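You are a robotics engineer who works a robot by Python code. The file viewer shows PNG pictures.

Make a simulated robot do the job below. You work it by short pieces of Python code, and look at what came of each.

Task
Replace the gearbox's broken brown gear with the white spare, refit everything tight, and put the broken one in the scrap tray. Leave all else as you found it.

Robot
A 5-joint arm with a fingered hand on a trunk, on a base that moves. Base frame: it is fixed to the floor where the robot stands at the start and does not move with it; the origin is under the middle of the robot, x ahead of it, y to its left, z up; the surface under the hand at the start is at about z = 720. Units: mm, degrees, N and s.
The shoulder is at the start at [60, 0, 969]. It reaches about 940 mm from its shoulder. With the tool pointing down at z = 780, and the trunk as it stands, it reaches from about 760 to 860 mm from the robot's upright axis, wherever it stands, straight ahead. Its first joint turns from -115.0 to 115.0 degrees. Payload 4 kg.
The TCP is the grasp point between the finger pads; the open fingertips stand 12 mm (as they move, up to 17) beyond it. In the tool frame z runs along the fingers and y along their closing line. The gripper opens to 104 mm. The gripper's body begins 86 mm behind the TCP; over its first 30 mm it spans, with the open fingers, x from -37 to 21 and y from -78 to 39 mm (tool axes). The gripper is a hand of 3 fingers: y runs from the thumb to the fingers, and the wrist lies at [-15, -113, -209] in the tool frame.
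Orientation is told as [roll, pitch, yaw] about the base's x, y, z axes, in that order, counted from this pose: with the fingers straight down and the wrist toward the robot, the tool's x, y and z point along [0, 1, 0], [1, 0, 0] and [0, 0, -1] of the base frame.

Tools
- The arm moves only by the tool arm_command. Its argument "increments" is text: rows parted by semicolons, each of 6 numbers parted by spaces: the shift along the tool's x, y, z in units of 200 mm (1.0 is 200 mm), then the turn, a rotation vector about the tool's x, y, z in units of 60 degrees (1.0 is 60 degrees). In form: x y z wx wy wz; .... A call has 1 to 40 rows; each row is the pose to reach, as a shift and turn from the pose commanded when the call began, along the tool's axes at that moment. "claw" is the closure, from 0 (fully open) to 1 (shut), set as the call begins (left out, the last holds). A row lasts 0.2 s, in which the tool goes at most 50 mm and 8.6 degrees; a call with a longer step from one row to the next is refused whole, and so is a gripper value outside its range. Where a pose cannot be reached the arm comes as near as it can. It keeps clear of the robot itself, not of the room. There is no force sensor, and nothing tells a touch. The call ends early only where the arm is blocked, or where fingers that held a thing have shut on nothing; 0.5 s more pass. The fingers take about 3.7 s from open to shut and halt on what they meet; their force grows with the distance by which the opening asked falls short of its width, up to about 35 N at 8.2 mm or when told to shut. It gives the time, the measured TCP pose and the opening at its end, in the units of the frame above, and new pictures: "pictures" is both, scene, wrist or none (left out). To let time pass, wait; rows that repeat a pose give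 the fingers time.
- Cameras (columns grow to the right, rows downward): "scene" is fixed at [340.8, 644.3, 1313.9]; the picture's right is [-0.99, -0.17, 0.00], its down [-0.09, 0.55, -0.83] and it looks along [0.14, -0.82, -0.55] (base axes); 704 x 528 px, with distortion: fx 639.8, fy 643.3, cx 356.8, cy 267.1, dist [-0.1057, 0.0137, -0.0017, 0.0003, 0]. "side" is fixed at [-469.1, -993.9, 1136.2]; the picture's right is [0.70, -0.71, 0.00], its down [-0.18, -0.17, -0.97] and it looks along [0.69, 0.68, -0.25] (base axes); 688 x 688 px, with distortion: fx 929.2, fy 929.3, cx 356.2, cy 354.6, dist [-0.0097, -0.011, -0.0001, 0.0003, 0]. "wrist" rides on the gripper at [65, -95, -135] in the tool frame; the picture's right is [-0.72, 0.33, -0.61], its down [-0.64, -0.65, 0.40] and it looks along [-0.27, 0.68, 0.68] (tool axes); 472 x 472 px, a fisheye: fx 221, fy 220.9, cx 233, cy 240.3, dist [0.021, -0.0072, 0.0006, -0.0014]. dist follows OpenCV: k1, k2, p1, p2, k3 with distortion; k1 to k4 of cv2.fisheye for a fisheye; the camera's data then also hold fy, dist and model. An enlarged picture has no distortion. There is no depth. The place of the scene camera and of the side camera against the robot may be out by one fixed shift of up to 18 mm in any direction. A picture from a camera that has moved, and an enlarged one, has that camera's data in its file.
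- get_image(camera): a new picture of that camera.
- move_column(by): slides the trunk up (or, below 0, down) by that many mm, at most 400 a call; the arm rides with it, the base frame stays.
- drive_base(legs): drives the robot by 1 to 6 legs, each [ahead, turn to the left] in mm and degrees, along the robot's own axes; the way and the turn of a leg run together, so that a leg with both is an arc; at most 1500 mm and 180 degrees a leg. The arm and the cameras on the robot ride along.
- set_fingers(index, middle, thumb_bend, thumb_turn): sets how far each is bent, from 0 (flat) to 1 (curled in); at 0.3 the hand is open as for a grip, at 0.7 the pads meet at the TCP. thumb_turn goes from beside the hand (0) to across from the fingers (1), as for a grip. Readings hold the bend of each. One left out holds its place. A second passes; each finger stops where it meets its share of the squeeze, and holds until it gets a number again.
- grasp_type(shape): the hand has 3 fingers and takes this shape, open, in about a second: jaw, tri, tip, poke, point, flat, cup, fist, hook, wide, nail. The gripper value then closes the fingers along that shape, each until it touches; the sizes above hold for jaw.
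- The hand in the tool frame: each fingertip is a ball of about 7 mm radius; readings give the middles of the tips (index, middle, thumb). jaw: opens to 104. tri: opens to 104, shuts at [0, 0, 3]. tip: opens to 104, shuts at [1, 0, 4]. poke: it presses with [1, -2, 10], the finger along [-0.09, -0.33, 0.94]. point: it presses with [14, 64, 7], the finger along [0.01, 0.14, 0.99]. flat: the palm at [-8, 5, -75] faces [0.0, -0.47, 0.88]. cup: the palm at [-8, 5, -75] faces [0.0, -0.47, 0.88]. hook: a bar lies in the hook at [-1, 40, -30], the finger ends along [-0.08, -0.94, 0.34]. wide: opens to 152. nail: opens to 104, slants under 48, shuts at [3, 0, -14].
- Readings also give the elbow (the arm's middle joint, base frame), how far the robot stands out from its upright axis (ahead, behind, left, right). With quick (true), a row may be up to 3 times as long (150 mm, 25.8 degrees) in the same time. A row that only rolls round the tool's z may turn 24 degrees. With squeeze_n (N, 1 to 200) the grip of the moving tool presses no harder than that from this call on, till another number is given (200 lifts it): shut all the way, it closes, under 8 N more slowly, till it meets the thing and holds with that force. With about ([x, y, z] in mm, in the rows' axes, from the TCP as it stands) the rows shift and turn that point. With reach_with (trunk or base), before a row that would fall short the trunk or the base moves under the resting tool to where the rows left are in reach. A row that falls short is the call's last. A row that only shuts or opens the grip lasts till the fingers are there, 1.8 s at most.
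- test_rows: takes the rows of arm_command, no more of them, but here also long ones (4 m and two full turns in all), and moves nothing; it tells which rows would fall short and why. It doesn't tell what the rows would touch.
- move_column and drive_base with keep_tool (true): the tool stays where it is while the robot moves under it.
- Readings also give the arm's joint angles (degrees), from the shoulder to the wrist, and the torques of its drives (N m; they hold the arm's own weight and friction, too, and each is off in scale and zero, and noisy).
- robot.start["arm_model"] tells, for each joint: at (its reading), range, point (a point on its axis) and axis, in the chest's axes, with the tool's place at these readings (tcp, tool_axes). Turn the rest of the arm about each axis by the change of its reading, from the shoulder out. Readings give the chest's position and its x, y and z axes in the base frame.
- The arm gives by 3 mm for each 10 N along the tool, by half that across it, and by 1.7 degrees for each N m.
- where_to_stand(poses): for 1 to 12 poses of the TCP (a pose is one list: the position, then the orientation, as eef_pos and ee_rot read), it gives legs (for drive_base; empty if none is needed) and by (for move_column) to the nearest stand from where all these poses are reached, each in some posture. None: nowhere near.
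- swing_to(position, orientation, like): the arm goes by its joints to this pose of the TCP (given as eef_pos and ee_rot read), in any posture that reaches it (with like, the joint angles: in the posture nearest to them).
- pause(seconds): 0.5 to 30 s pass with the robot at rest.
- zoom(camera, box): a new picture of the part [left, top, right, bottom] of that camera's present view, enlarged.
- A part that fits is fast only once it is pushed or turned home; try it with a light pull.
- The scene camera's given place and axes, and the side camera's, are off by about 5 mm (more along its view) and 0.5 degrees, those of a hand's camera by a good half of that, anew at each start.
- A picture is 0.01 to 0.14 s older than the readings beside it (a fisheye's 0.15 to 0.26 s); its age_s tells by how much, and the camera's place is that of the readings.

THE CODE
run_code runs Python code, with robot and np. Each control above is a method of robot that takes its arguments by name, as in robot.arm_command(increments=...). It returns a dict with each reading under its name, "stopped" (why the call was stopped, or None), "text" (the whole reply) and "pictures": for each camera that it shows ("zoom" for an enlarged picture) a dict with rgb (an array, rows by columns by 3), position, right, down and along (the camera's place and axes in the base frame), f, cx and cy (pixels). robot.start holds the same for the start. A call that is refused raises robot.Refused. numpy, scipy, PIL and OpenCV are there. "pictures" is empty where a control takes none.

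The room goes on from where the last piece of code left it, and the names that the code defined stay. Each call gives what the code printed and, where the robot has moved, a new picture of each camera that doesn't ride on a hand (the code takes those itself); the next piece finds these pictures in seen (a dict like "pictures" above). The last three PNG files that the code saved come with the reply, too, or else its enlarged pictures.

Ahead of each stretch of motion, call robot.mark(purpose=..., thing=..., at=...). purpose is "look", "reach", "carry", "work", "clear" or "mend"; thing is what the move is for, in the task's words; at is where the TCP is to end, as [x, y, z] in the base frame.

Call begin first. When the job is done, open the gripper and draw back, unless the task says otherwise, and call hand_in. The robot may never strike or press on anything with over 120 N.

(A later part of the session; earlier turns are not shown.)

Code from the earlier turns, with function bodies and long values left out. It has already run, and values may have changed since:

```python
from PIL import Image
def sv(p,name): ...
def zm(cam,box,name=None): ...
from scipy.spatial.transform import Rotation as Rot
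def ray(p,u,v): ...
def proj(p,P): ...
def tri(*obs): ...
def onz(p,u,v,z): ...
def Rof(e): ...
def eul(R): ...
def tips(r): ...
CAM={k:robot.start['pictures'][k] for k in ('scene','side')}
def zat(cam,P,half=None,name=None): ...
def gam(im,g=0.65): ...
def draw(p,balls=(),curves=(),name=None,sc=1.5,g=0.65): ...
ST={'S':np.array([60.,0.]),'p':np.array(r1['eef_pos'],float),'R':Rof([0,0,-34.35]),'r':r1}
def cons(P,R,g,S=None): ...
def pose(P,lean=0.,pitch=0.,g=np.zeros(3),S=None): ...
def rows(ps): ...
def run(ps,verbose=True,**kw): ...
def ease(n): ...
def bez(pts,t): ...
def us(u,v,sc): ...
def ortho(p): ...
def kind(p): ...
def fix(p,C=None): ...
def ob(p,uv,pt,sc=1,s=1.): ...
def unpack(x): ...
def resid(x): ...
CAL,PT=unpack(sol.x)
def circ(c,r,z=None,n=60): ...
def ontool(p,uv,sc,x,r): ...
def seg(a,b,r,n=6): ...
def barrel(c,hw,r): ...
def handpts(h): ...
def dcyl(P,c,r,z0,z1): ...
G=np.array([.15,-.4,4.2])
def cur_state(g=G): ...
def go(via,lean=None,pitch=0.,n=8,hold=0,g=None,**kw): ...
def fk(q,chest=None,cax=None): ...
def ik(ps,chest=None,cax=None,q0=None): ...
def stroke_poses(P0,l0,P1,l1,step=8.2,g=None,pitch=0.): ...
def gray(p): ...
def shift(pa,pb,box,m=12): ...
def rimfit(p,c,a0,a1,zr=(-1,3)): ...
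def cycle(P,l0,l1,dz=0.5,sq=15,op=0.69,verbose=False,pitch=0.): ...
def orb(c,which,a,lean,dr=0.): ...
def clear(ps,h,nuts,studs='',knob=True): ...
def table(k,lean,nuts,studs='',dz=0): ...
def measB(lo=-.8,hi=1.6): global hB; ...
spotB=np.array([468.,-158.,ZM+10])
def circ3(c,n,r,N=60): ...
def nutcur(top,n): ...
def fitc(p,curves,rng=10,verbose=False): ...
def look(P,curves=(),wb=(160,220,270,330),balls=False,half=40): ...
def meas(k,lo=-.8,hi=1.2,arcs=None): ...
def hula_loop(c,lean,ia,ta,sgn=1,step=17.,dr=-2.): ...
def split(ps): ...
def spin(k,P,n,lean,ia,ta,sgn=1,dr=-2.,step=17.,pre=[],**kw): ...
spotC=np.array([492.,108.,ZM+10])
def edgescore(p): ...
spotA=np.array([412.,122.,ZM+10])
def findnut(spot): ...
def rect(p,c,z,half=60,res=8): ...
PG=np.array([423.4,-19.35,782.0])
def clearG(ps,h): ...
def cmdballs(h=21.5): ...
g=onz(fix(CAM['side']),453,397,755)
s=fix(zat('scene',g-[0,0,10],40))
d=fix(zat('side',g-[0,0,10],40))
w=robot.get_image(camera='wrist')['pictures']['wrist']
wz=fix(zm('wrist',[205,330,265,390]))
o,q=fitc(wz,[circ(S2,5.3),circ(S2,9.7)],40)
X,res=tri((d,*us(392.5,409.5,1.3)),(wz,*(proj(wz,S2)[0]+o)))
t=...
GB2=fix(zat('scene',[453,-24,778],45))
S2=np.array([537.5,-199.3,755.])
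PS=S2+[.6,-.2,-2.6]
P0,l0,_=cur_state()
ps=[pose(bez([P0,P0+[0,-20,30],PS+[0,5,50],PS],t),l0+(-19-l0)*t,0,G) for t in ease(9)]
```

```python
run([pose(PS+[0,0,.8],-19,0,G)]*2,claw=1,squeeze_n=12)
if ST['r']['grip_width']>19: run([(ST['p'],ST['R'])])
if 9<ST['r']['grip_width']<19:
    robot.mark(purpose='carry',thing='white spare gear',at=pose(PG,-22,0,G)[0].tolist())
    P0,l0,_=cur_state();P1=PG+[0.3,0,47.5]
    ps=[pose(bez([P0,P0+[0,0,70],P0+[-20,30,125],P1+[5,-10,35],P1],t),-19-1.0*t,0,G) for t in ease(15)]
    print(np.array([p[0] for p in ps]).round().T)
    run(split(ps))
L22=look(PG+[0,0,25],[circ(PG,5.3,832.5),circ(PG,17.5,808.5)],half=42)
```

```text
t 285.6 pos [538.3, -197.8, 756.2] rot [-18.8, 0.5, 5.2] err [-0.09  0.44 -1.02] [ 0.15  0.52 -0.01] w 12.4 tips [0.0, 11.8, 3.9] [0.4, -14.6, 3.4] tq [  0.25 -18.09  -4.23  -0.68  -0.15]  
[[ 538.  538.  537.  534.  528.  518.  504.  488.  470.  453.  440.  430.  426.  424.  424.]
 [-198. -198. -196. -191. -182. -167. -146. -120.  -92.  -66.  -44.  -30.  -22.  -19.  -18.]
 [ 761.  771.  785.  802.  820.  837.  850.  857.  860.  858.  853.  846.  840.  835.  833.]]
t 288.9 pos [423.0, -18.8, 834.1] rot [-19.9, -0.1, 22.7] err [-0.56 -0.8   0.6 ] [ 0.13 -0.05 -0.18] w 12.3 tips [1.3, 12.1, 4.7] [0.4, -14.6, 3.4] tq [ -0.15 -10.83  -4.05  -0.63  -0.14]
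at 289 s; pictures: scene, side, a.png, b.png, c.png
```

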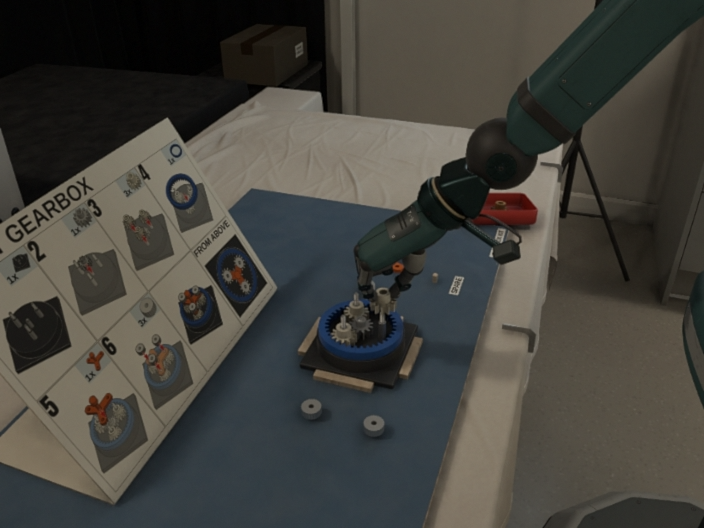

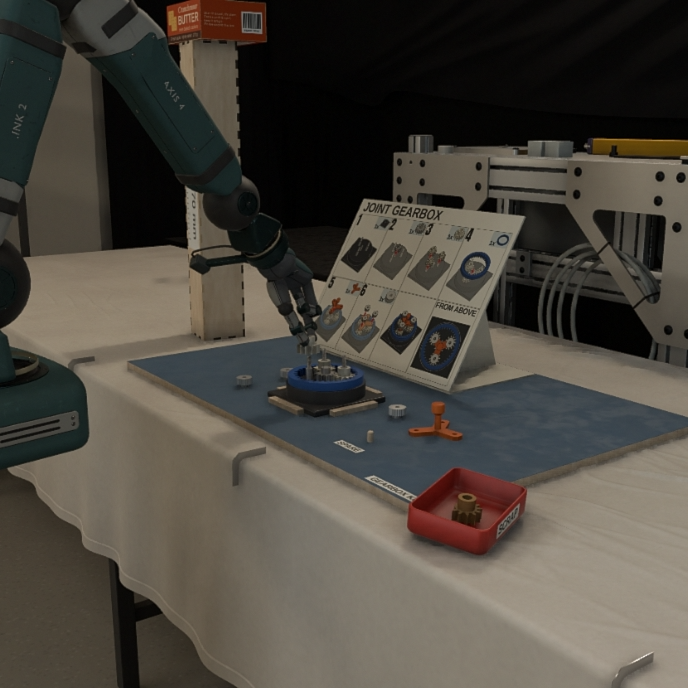

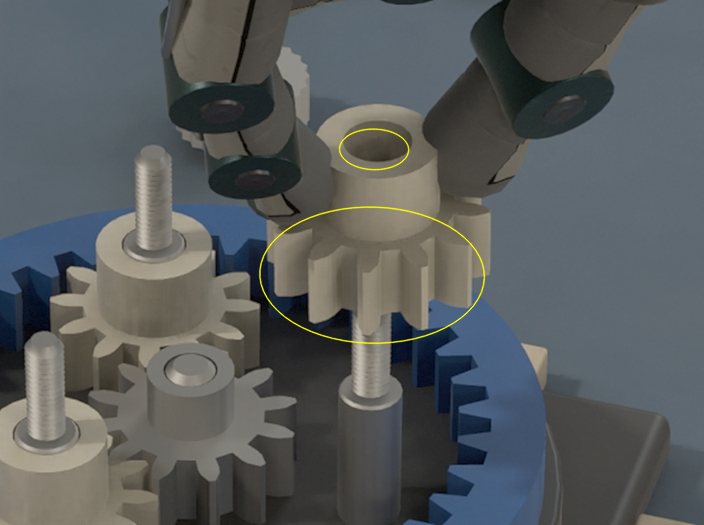

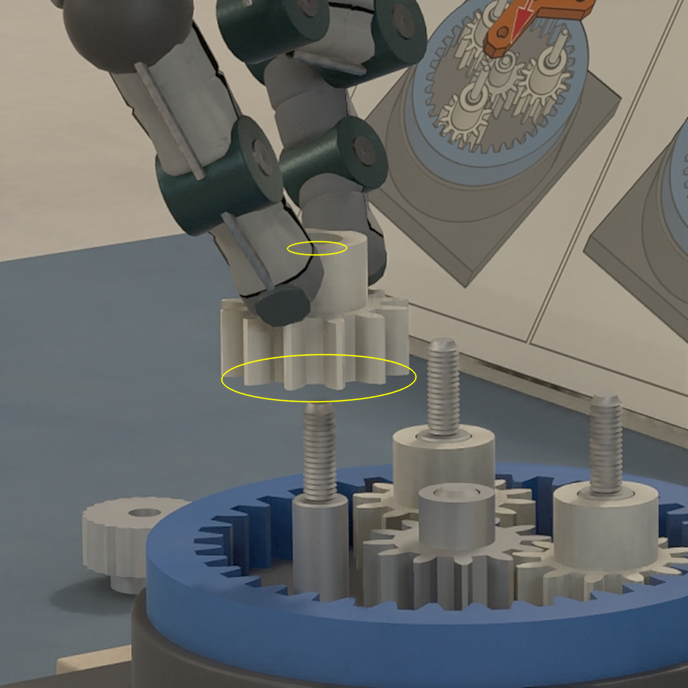

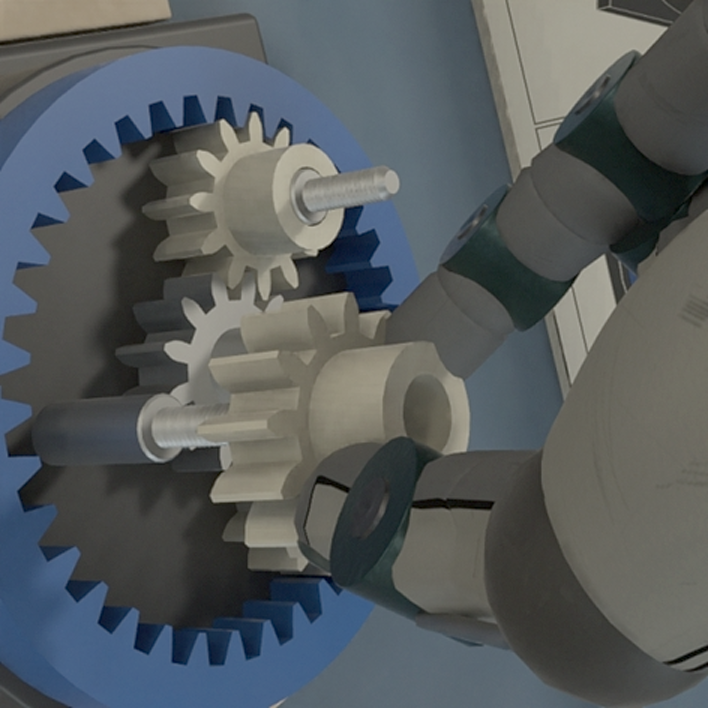

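```python
from scipy.optimize import minimize
def gearcur(x,p):
    top=np.array(x[:3]);R=Rot.from_rotvec([x[3],x[4],0],degrees=True).as_matrix();n=R[:,2]
    v=p['position']-top;va=np.degrees(np.arctan2(v[1],v[0]))
    cs=[circ3(top,n,5.35,30),circ3(top,n,9.6,30)]
    prof=np.array([(12,1.45),(14,1.7),(15,1.6),(16.3,1.15),(17.4,.5),(17.4,-.5),(16.3,-1.15),(15,-1.6),(14,-1.7),(12,-1.45)])
    for k in range(12):
        a=x[5]+30*k;da=(x[5]*0+5+30*k-va+180)%360-180;Q=R@Rot.from_euler('z',a,degrees=True).as_matrix()
        if abs(da)<100:
            cs.append(top+np.c_[prof,np.full(10,-12)]@Q.T)
            for sg in (.5,-.5): cs.append(top+np.array([[17.4,sg,z] for z in np.linspace(-13,-23,5)])@Q.T)
            cs.append(top+np.c_[prof[3:] if da>0 else prof[:7],np.full(7,-24)]@Q.T)
    return cs
def fitpose(pics,cur,x0,scale):
    fs=[edgescore(p) for p in pics];x=np.array(x0,float)
    for sg in (3,1.2,1.2):
        f=lambda x:-sum(e(cur(x,p),sg) for e,p in zip(fs,pics))
        o=minimize(f,x,method='Nelder-Mead',options=dict(initial_simplex=np.vstack([x,x+np.diag(scale)*(1 if sg>2 else .4)]),xatol=.01,fatol=1e-4,maxfev=700));x=o.x
    return x,-o.fun
print(tri((L22[0],377.5,141),(L22[1],314,237.5)))
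xg,q=fitpose(L22[:2],gearcur,[422.6,-19.4,834.2,0,0,4],[.5,.5,.5,1,1,2]);print(xg,q)
for p,nm in zip(L22[:2],'ab'): draw(p,[],gearcur(xg,p),nm+'.png',1.5)
print('pin',tri((L22[0],370.5,391.5),(L22[1],320,498)))
```

```text
(array([422.87, -19.11, 834.35]), [array([-0.09,  0.05, -0.09]), array([ 0.09, -0.05,  0.09])])
[422.89 -19.05 834.28  -0.8    1.01   2.17] 1.5840246023504965
pin (array([423.4 , -18.94, 785.7 ]), [array([-0.22,  0.13, -0.19]), array([ 0.22, -0.13,  0.19])])
at 289 s; pictures: a.png, b.png
```

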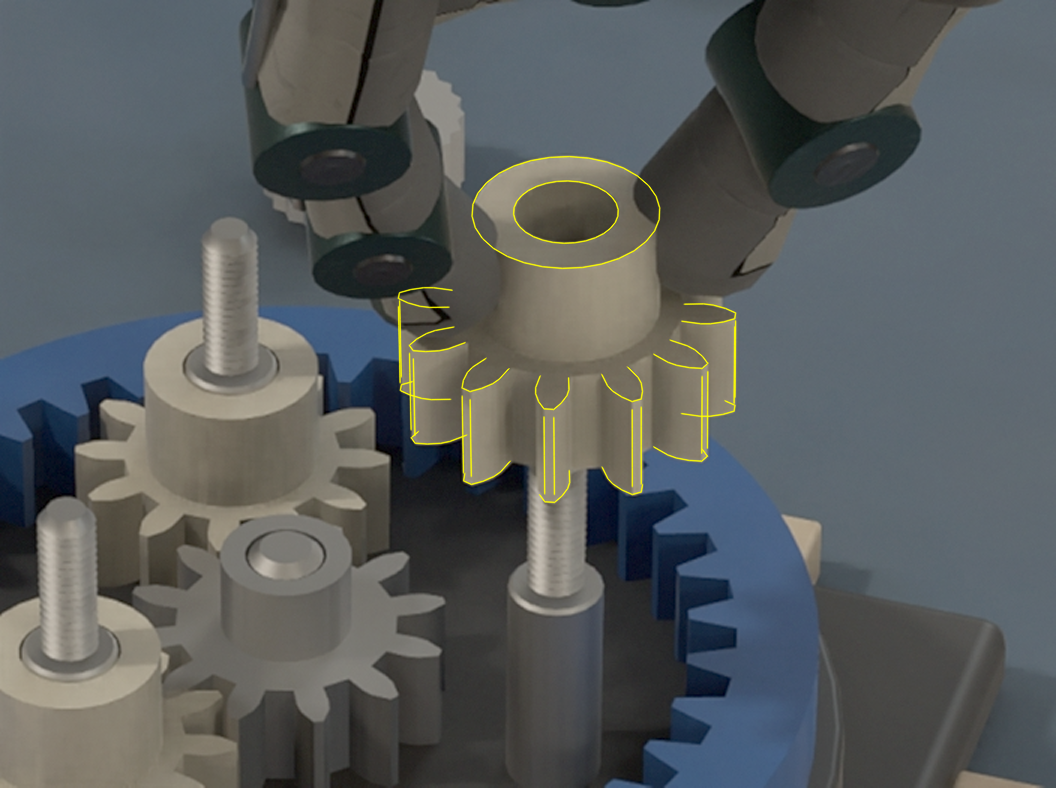

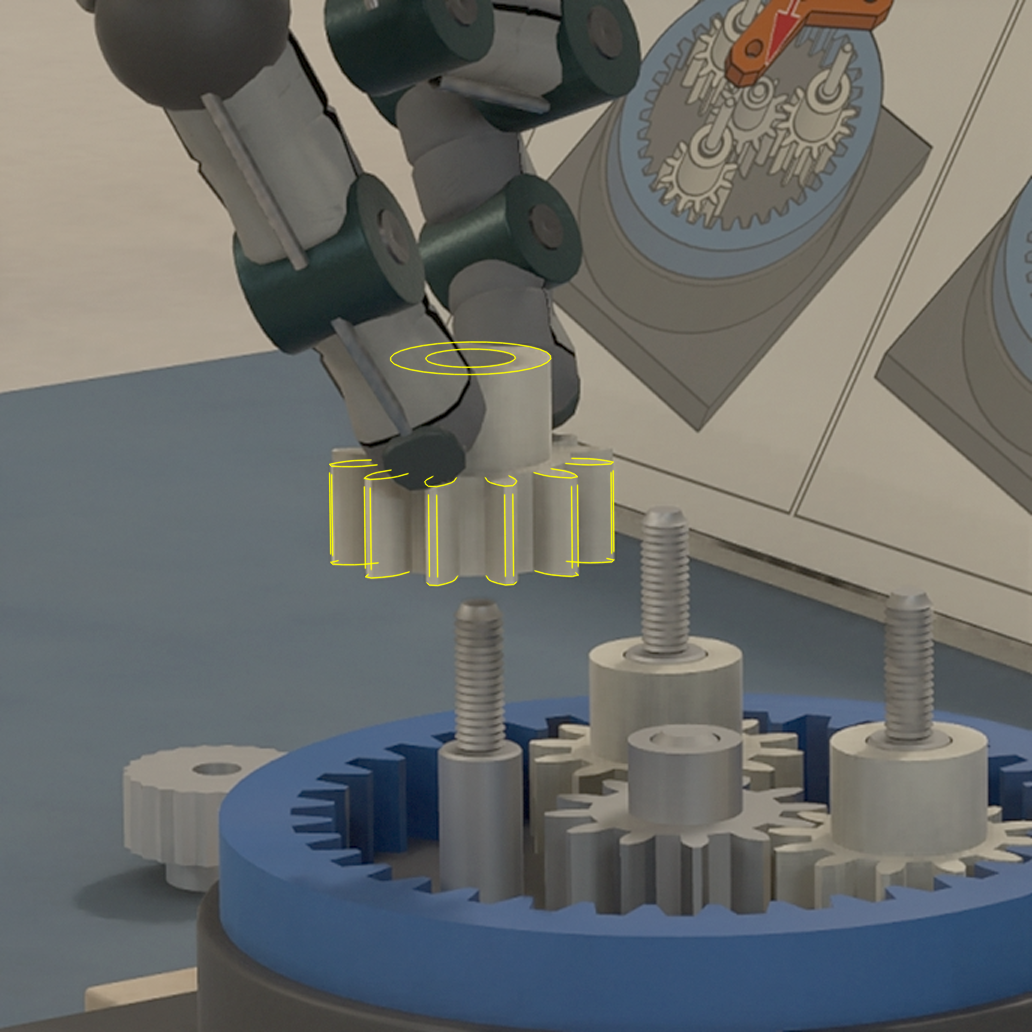

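```python
P0,l0,_=cur_state();P1=P0+[.9,0,-23.]
run([pose(P0+[.9,0,-z],-20.3,0,G) for z in (3,8,14,19,22,23)])
def fitgear(x0):
    L=look(np.array([PG[0],PG[1],x0[2]-14]),half=42);x,q=fitpose(L[:2],gearcur,x0,[.5,.5,.5,1,1,2])
    n=Rot.from_rotvec([x[3],x[4],0],degrees=True).as_matrix()[:,2];print('gear',x,'q %.2f'%q,'bottom',x[:3]-24*n)
    for p,nm in zip(L[:2],'ab'): draw(p,[],gearcur(x,p),nm+'.png',1.2)
    return x
xg=fitgear(xg+[.9,0,-23,0,0,.3])
```

```text
t 290.5 pos [425.3, -16.8, 811.1] rot [-20.0, 0.2, 23.0] err [0.85 1.18 0.61] [ 0.2   0.3  -0.23] w 12.3 tips [1.3, 12.1, 4.7] [0.4, -14.6, 3.4] tq [  0.55 -11.98  -4.2   -0.57  -0.18]  
gear [423.27 -17.92 810.67  -1.07   1.12   2.51] q 1.63 bottom [422.8  -18.37 786.68]
at 291 s; pictures: scene, side, c.png, a.png, b.png
```

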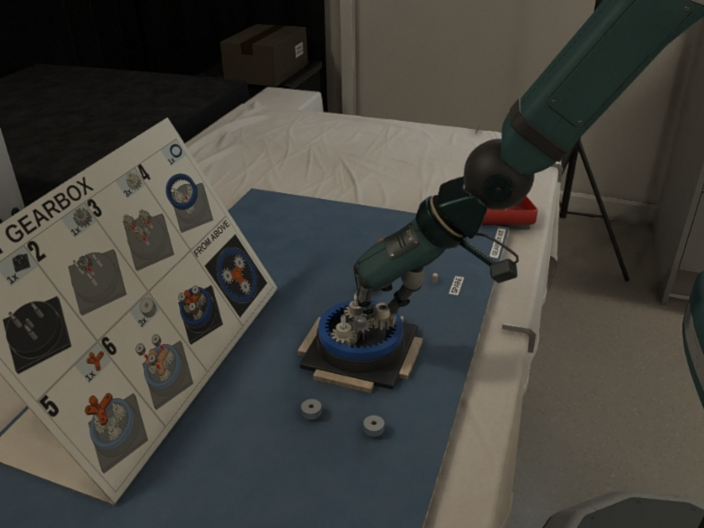

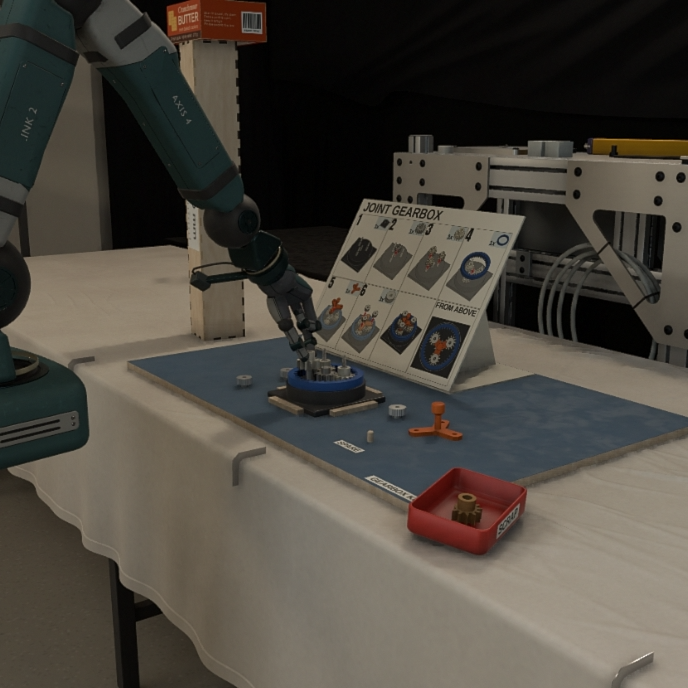

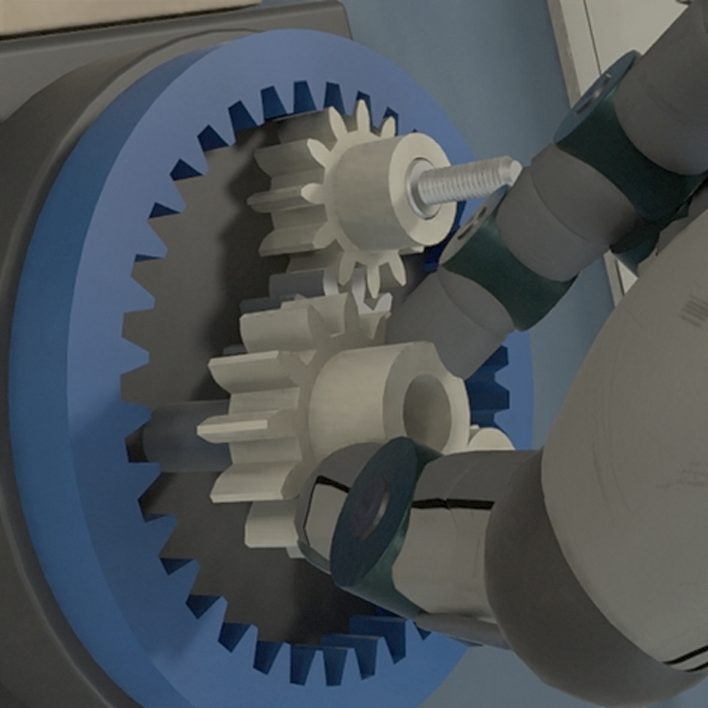

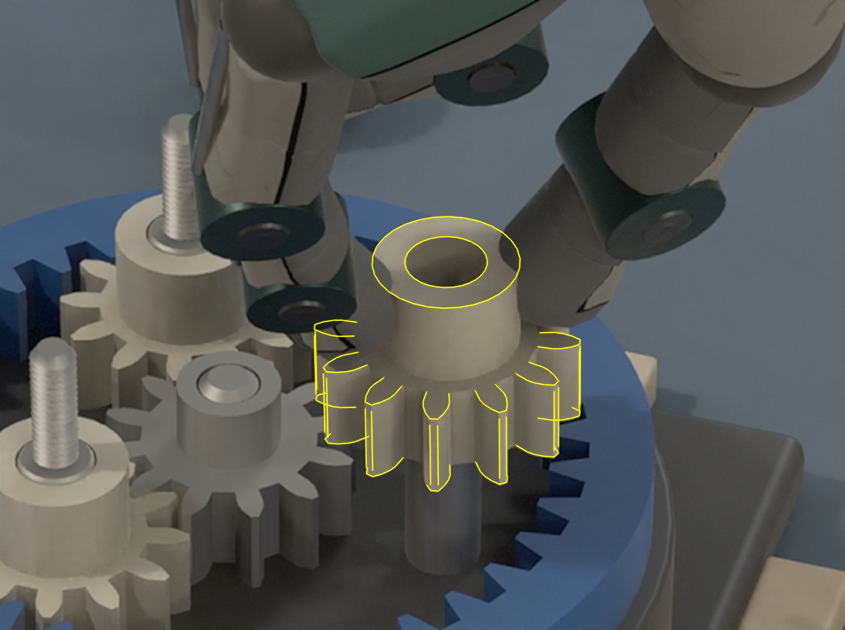

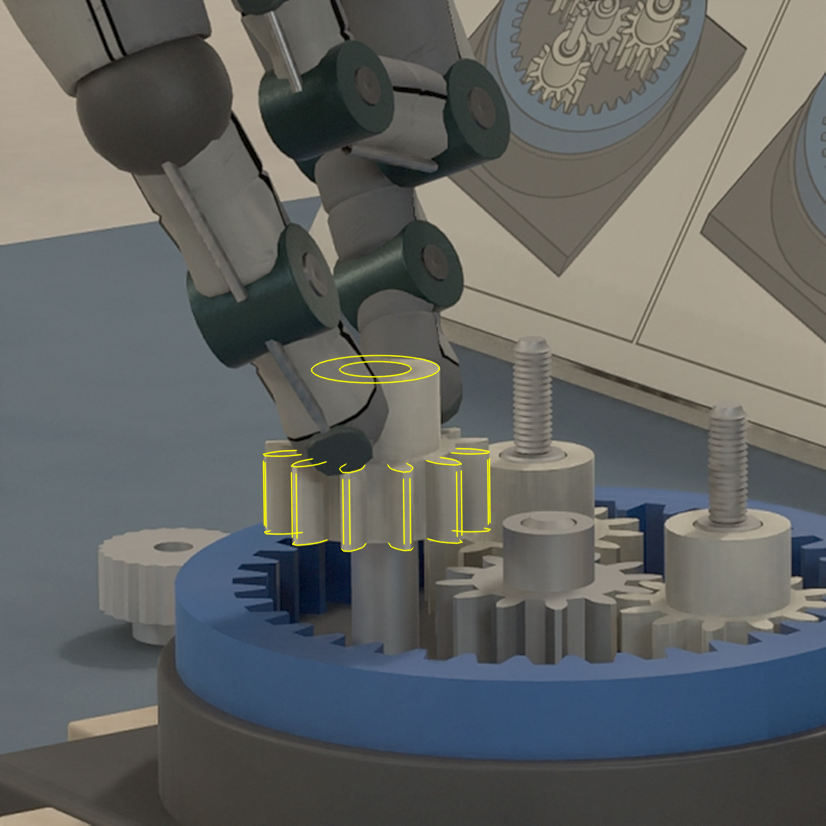

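```python
P0,l0,_=cur_state()
run([pose(P0+[.6,-.9,-z],-20.3,0,G) for z in (.3,1.5,3,4.5)])
xg=fitgear(xg+[.6,-.9,-4.5,0,0,0])
```

```text
t 291.6 pos [425.2, -18.4, 806.1] rot [-20.0, 0.2, 23.0] err [0.15 0.48 0.11] [ 0.2   0.3  -0.12] w 12.3 tips [1.3, 12.1, 4.7] [0.7, -15.1, 2.9] tq [  0.28 -11.8   -3.65  -0.7   -0.19]  
gear [423.48 -18.59 805.95  -1.35   0.95   2.08] q 1.64 bottom [423.08 -19.15 781.96]
at 292 s; pictures: scene, side, c.png, a.png, b.png
```

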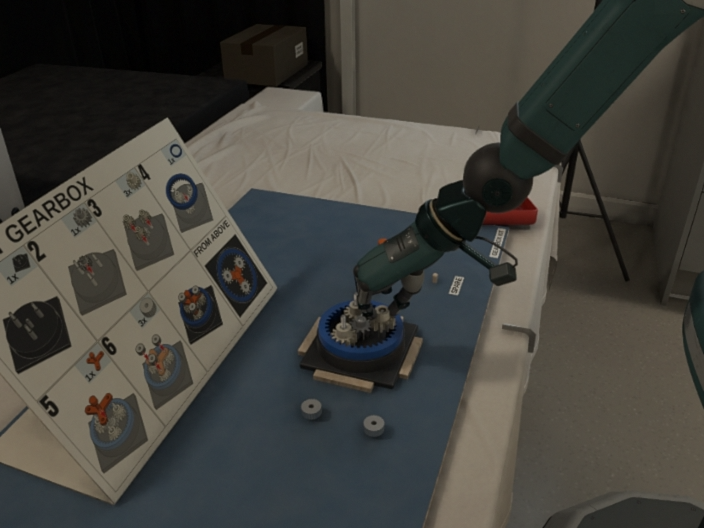

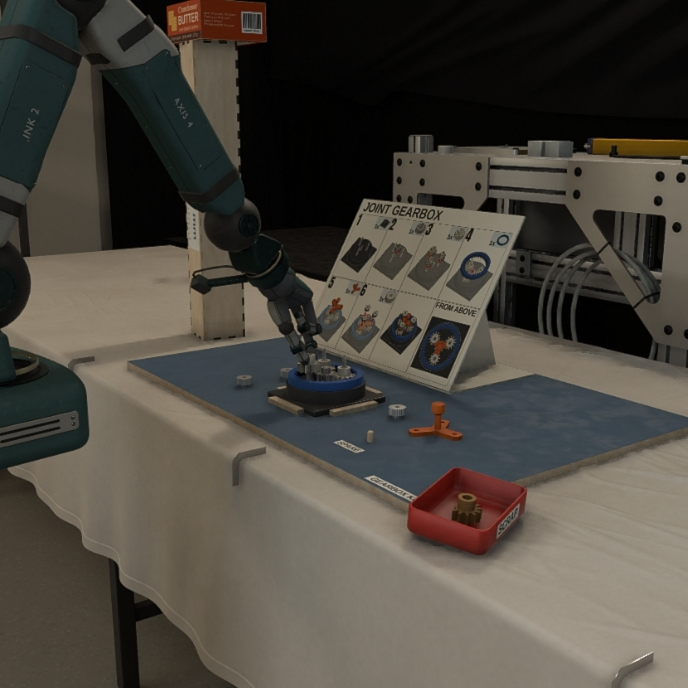

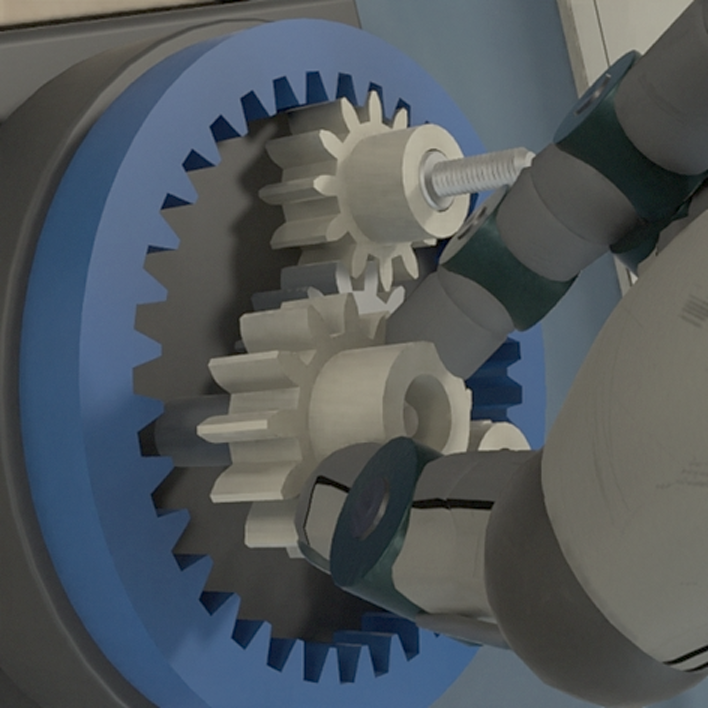

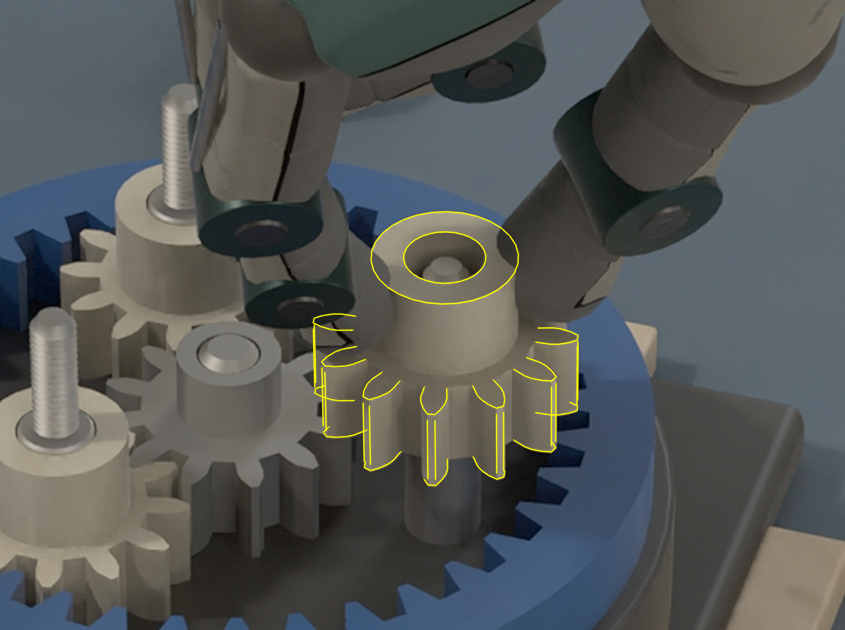

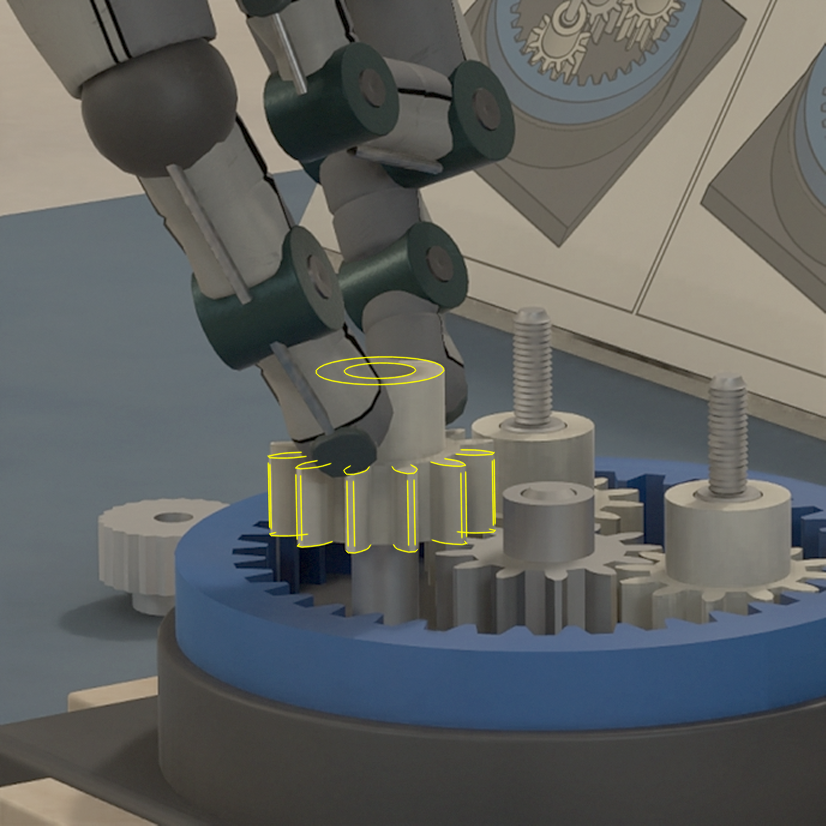

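```python
P0,l0,_=cur_state()
robot.mark(purpose='work',thing='white spare gear',at=pose(PG,-23,0,G)[0].tolist())
run([pose(P0+[0,-.4*t,-7.5*t],l0-3.4*t*t,0,G) for t in (.25,.55,.82,1)])
xg=fitgear(xg+[0,-.3,-7.5,-1,0,3.6])
```

```text
t 292.8 pos [423.5, -16.9, 799.7] rot [-23.3, 0.1, 26.6] err [-1.36  2.19  1.29] [ 0.31  0.27 -0.21] w 12.4 tips [1.3, 12.1, 4.7] [0.7, -15.1, 2.9] tq [  0.45 -11.71  -3.01  -0.46  -0.17]  
gear [422.67 -18.38 798.04  -3.02  -1.25   3.07] q 1.70 bottom [423.19 -19.65 774.08]
at 293 s; pictures: scene, side, c.png, a.png, b.png
```

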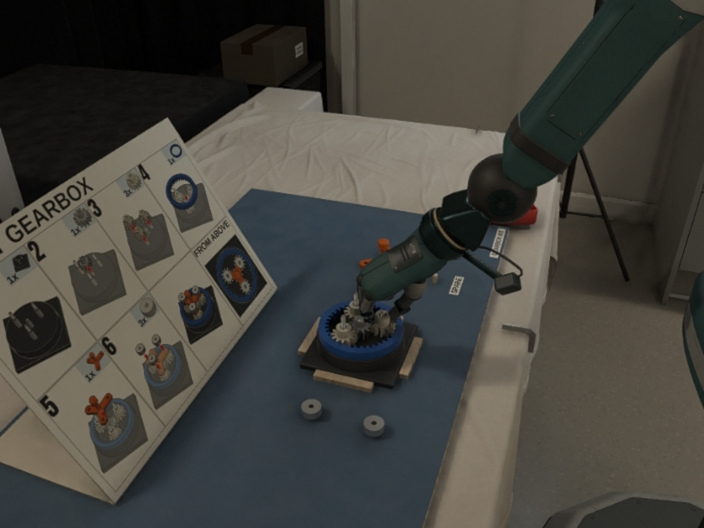

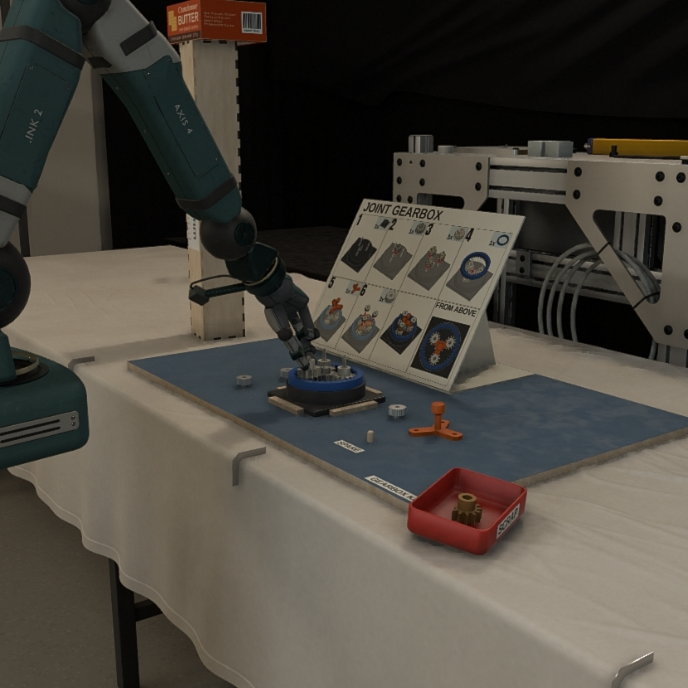

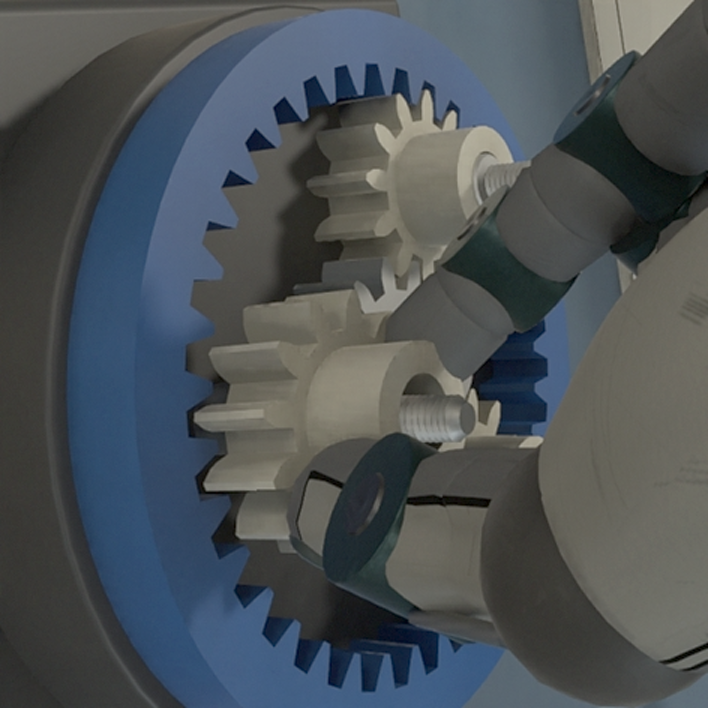

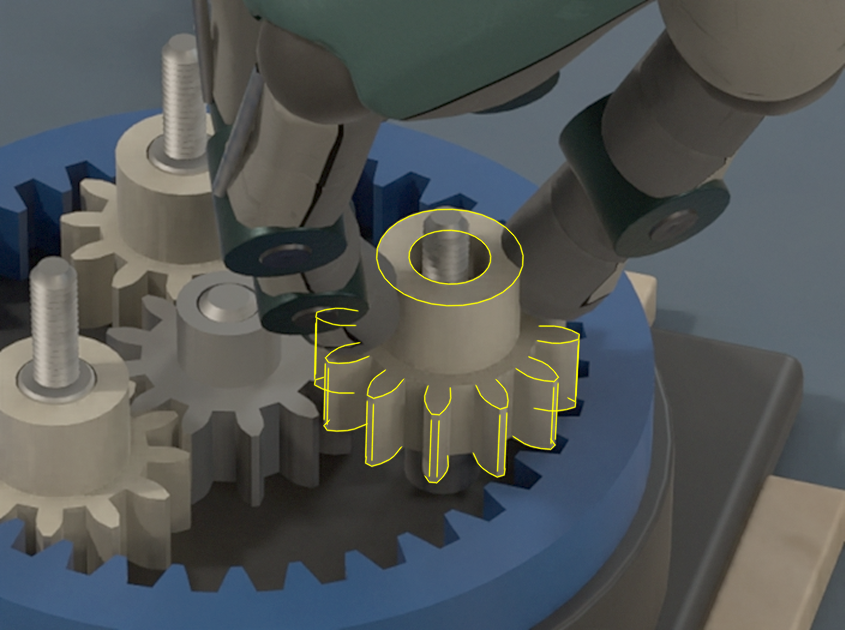

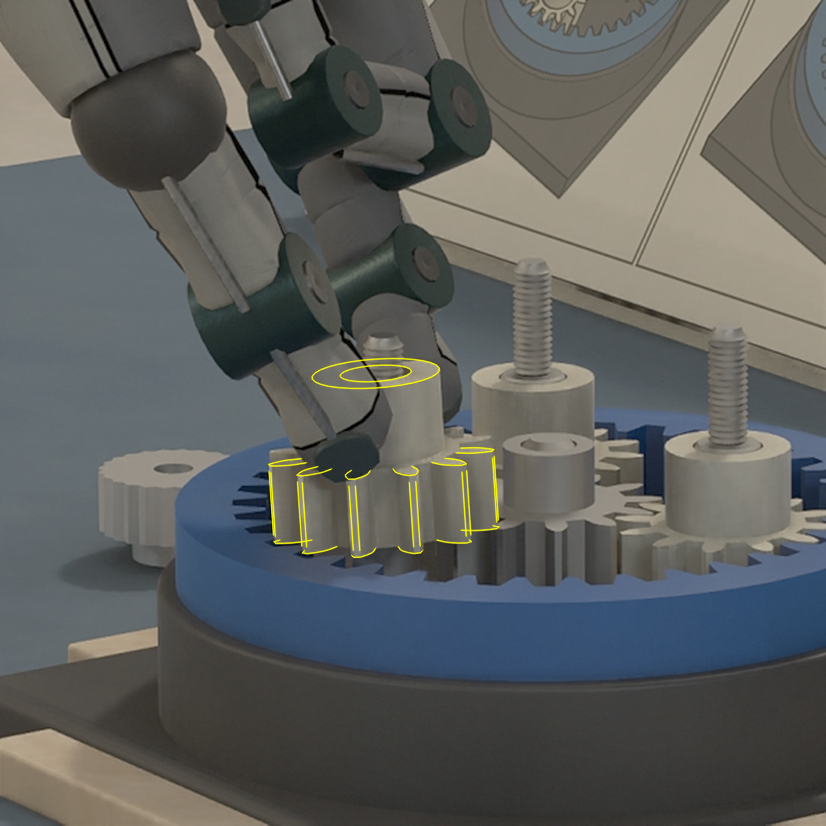

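```python
P0,l0,_=cur_state()
run([pose(P0+[.5,-.8,-z],l0-2.4,0,G) for z in (0,1.2,2.4,3.5)])
xg=fitgear(xg+[.3,-.4,-3.3,0.5,0,2.5])
```

```text
t 293.9 pos [426.0, -18.6, 794.8] rot [-25.6, 0.1, 28.8] err [ 0.79  1.16 -0.04] [ 0.39  0.33 -0.37] w 12.4 tips [1.3, 12.1, 4.7] [0.7, -15.1, 2.9] tq [  0.52 -11.64  -3.47  -0.72  -0.18]  
gear [423.71 -19.89 794.7    1.95   0.58   5.33] q 1.51 bottom [423.46 -19.07 770.71]
at 294 s; pictures: scene, side, c.png, a.png, b.png
```

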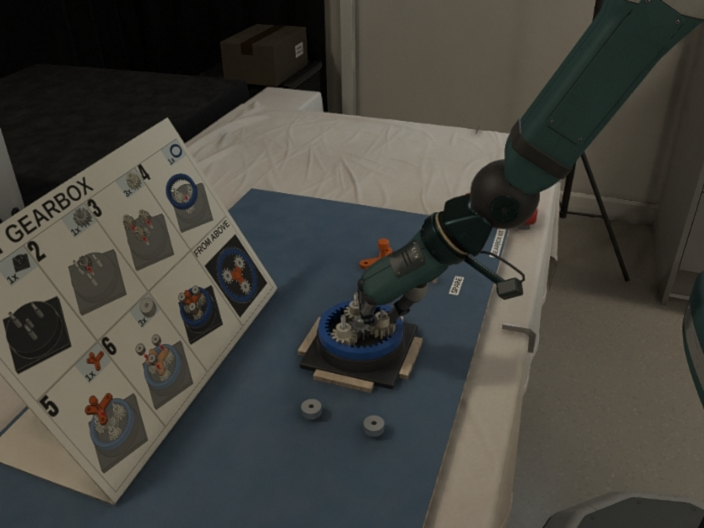

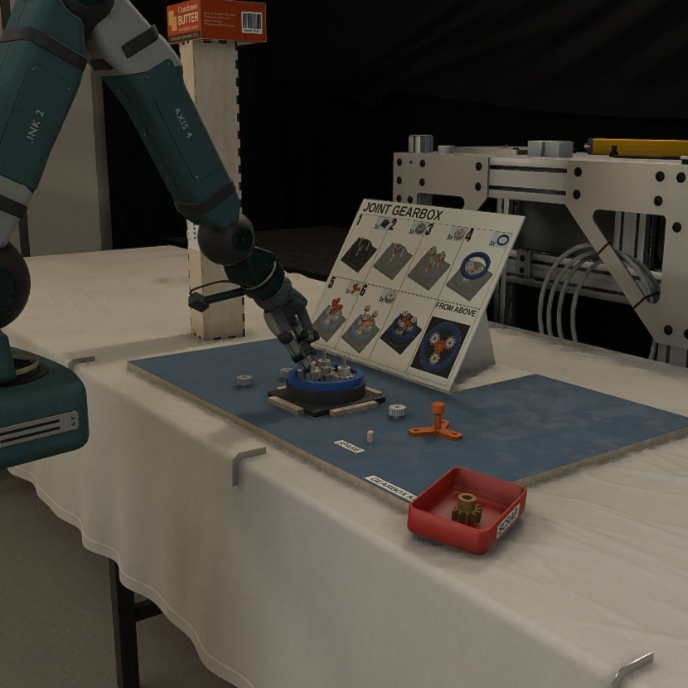

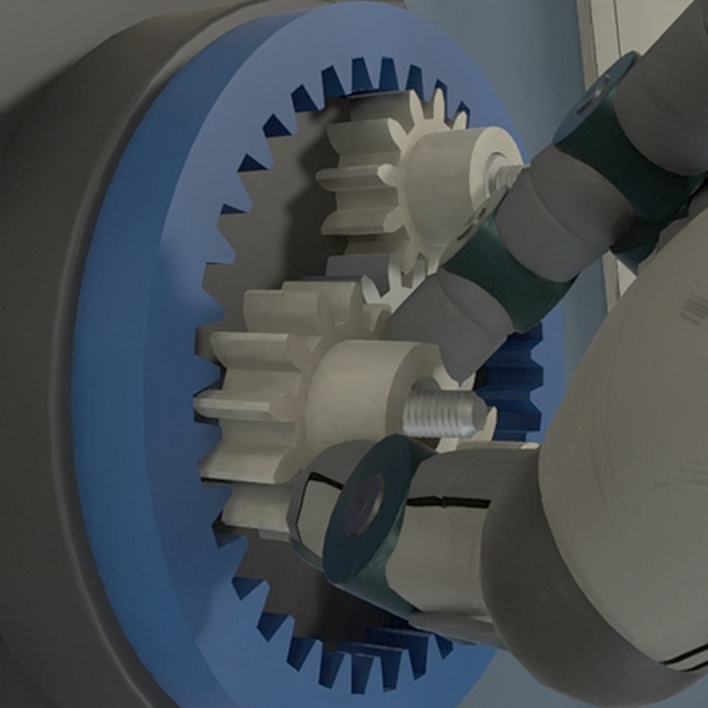

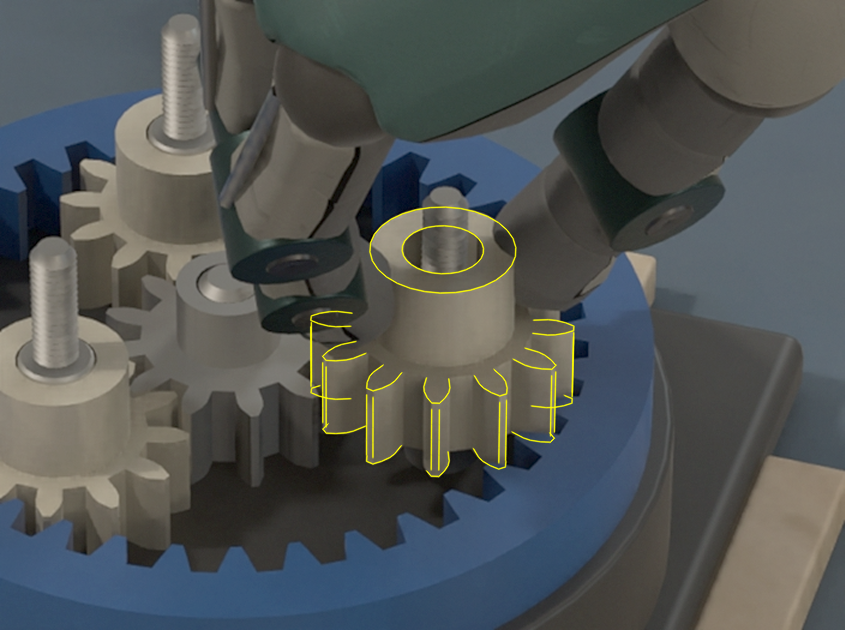

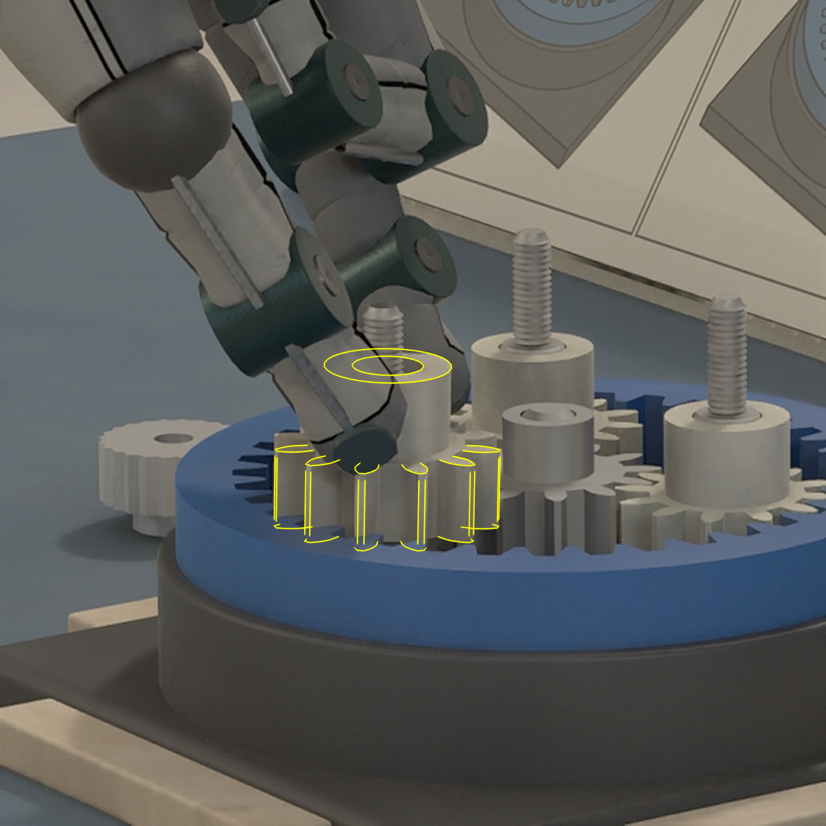

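```python
P0,l0,_=cur_state()
run([pose(P0+[-.2,.4,-z],l0,0,G) for z in (2.5,5.5,8,9.8)])
robot.mark(purpose='clear',thing='white spare gear',at=(P0+[0,0,40]).tolist())
run([(ST['p'],ST['R'])],claw=.76)
xg=fitgear(np.array([423.4,-19.35,784.9,0,0,5.5]))
```

```text
t 294.9 pos [425.1, -19.1, 786.5] rot [-25.6, 0.1, 28.8] err [0.09 0.26 1.46] [ 0.39  0.33 -0.42] w 12.3 tips [1.3, 12.1, 4.7] [0.7, -15.1, 2.9] tq [  1.27 -11.9   -2.93  -0.79  -0.26]  
t 296.2 pos [424.7, -20.3, 785.9] rot [-25.6, 0.1, 28.8] err [-0.31 -0.94  0.86] [ 0.39  0.33 -0.42] w 29.9 tips [0.1, 22.5, 3.9] [-1.2, -22.9, 3.1] tq [  0.58 -11.83  -2.68  -0.38  -0.18]  
gear [423.1  -18.81 785.36   0.02   0.11   9.98] q 1.24 bottom [423.05 -18.8  761.36]
at 296 s; pictures: scene, side, c.png, a.png, b.png
```

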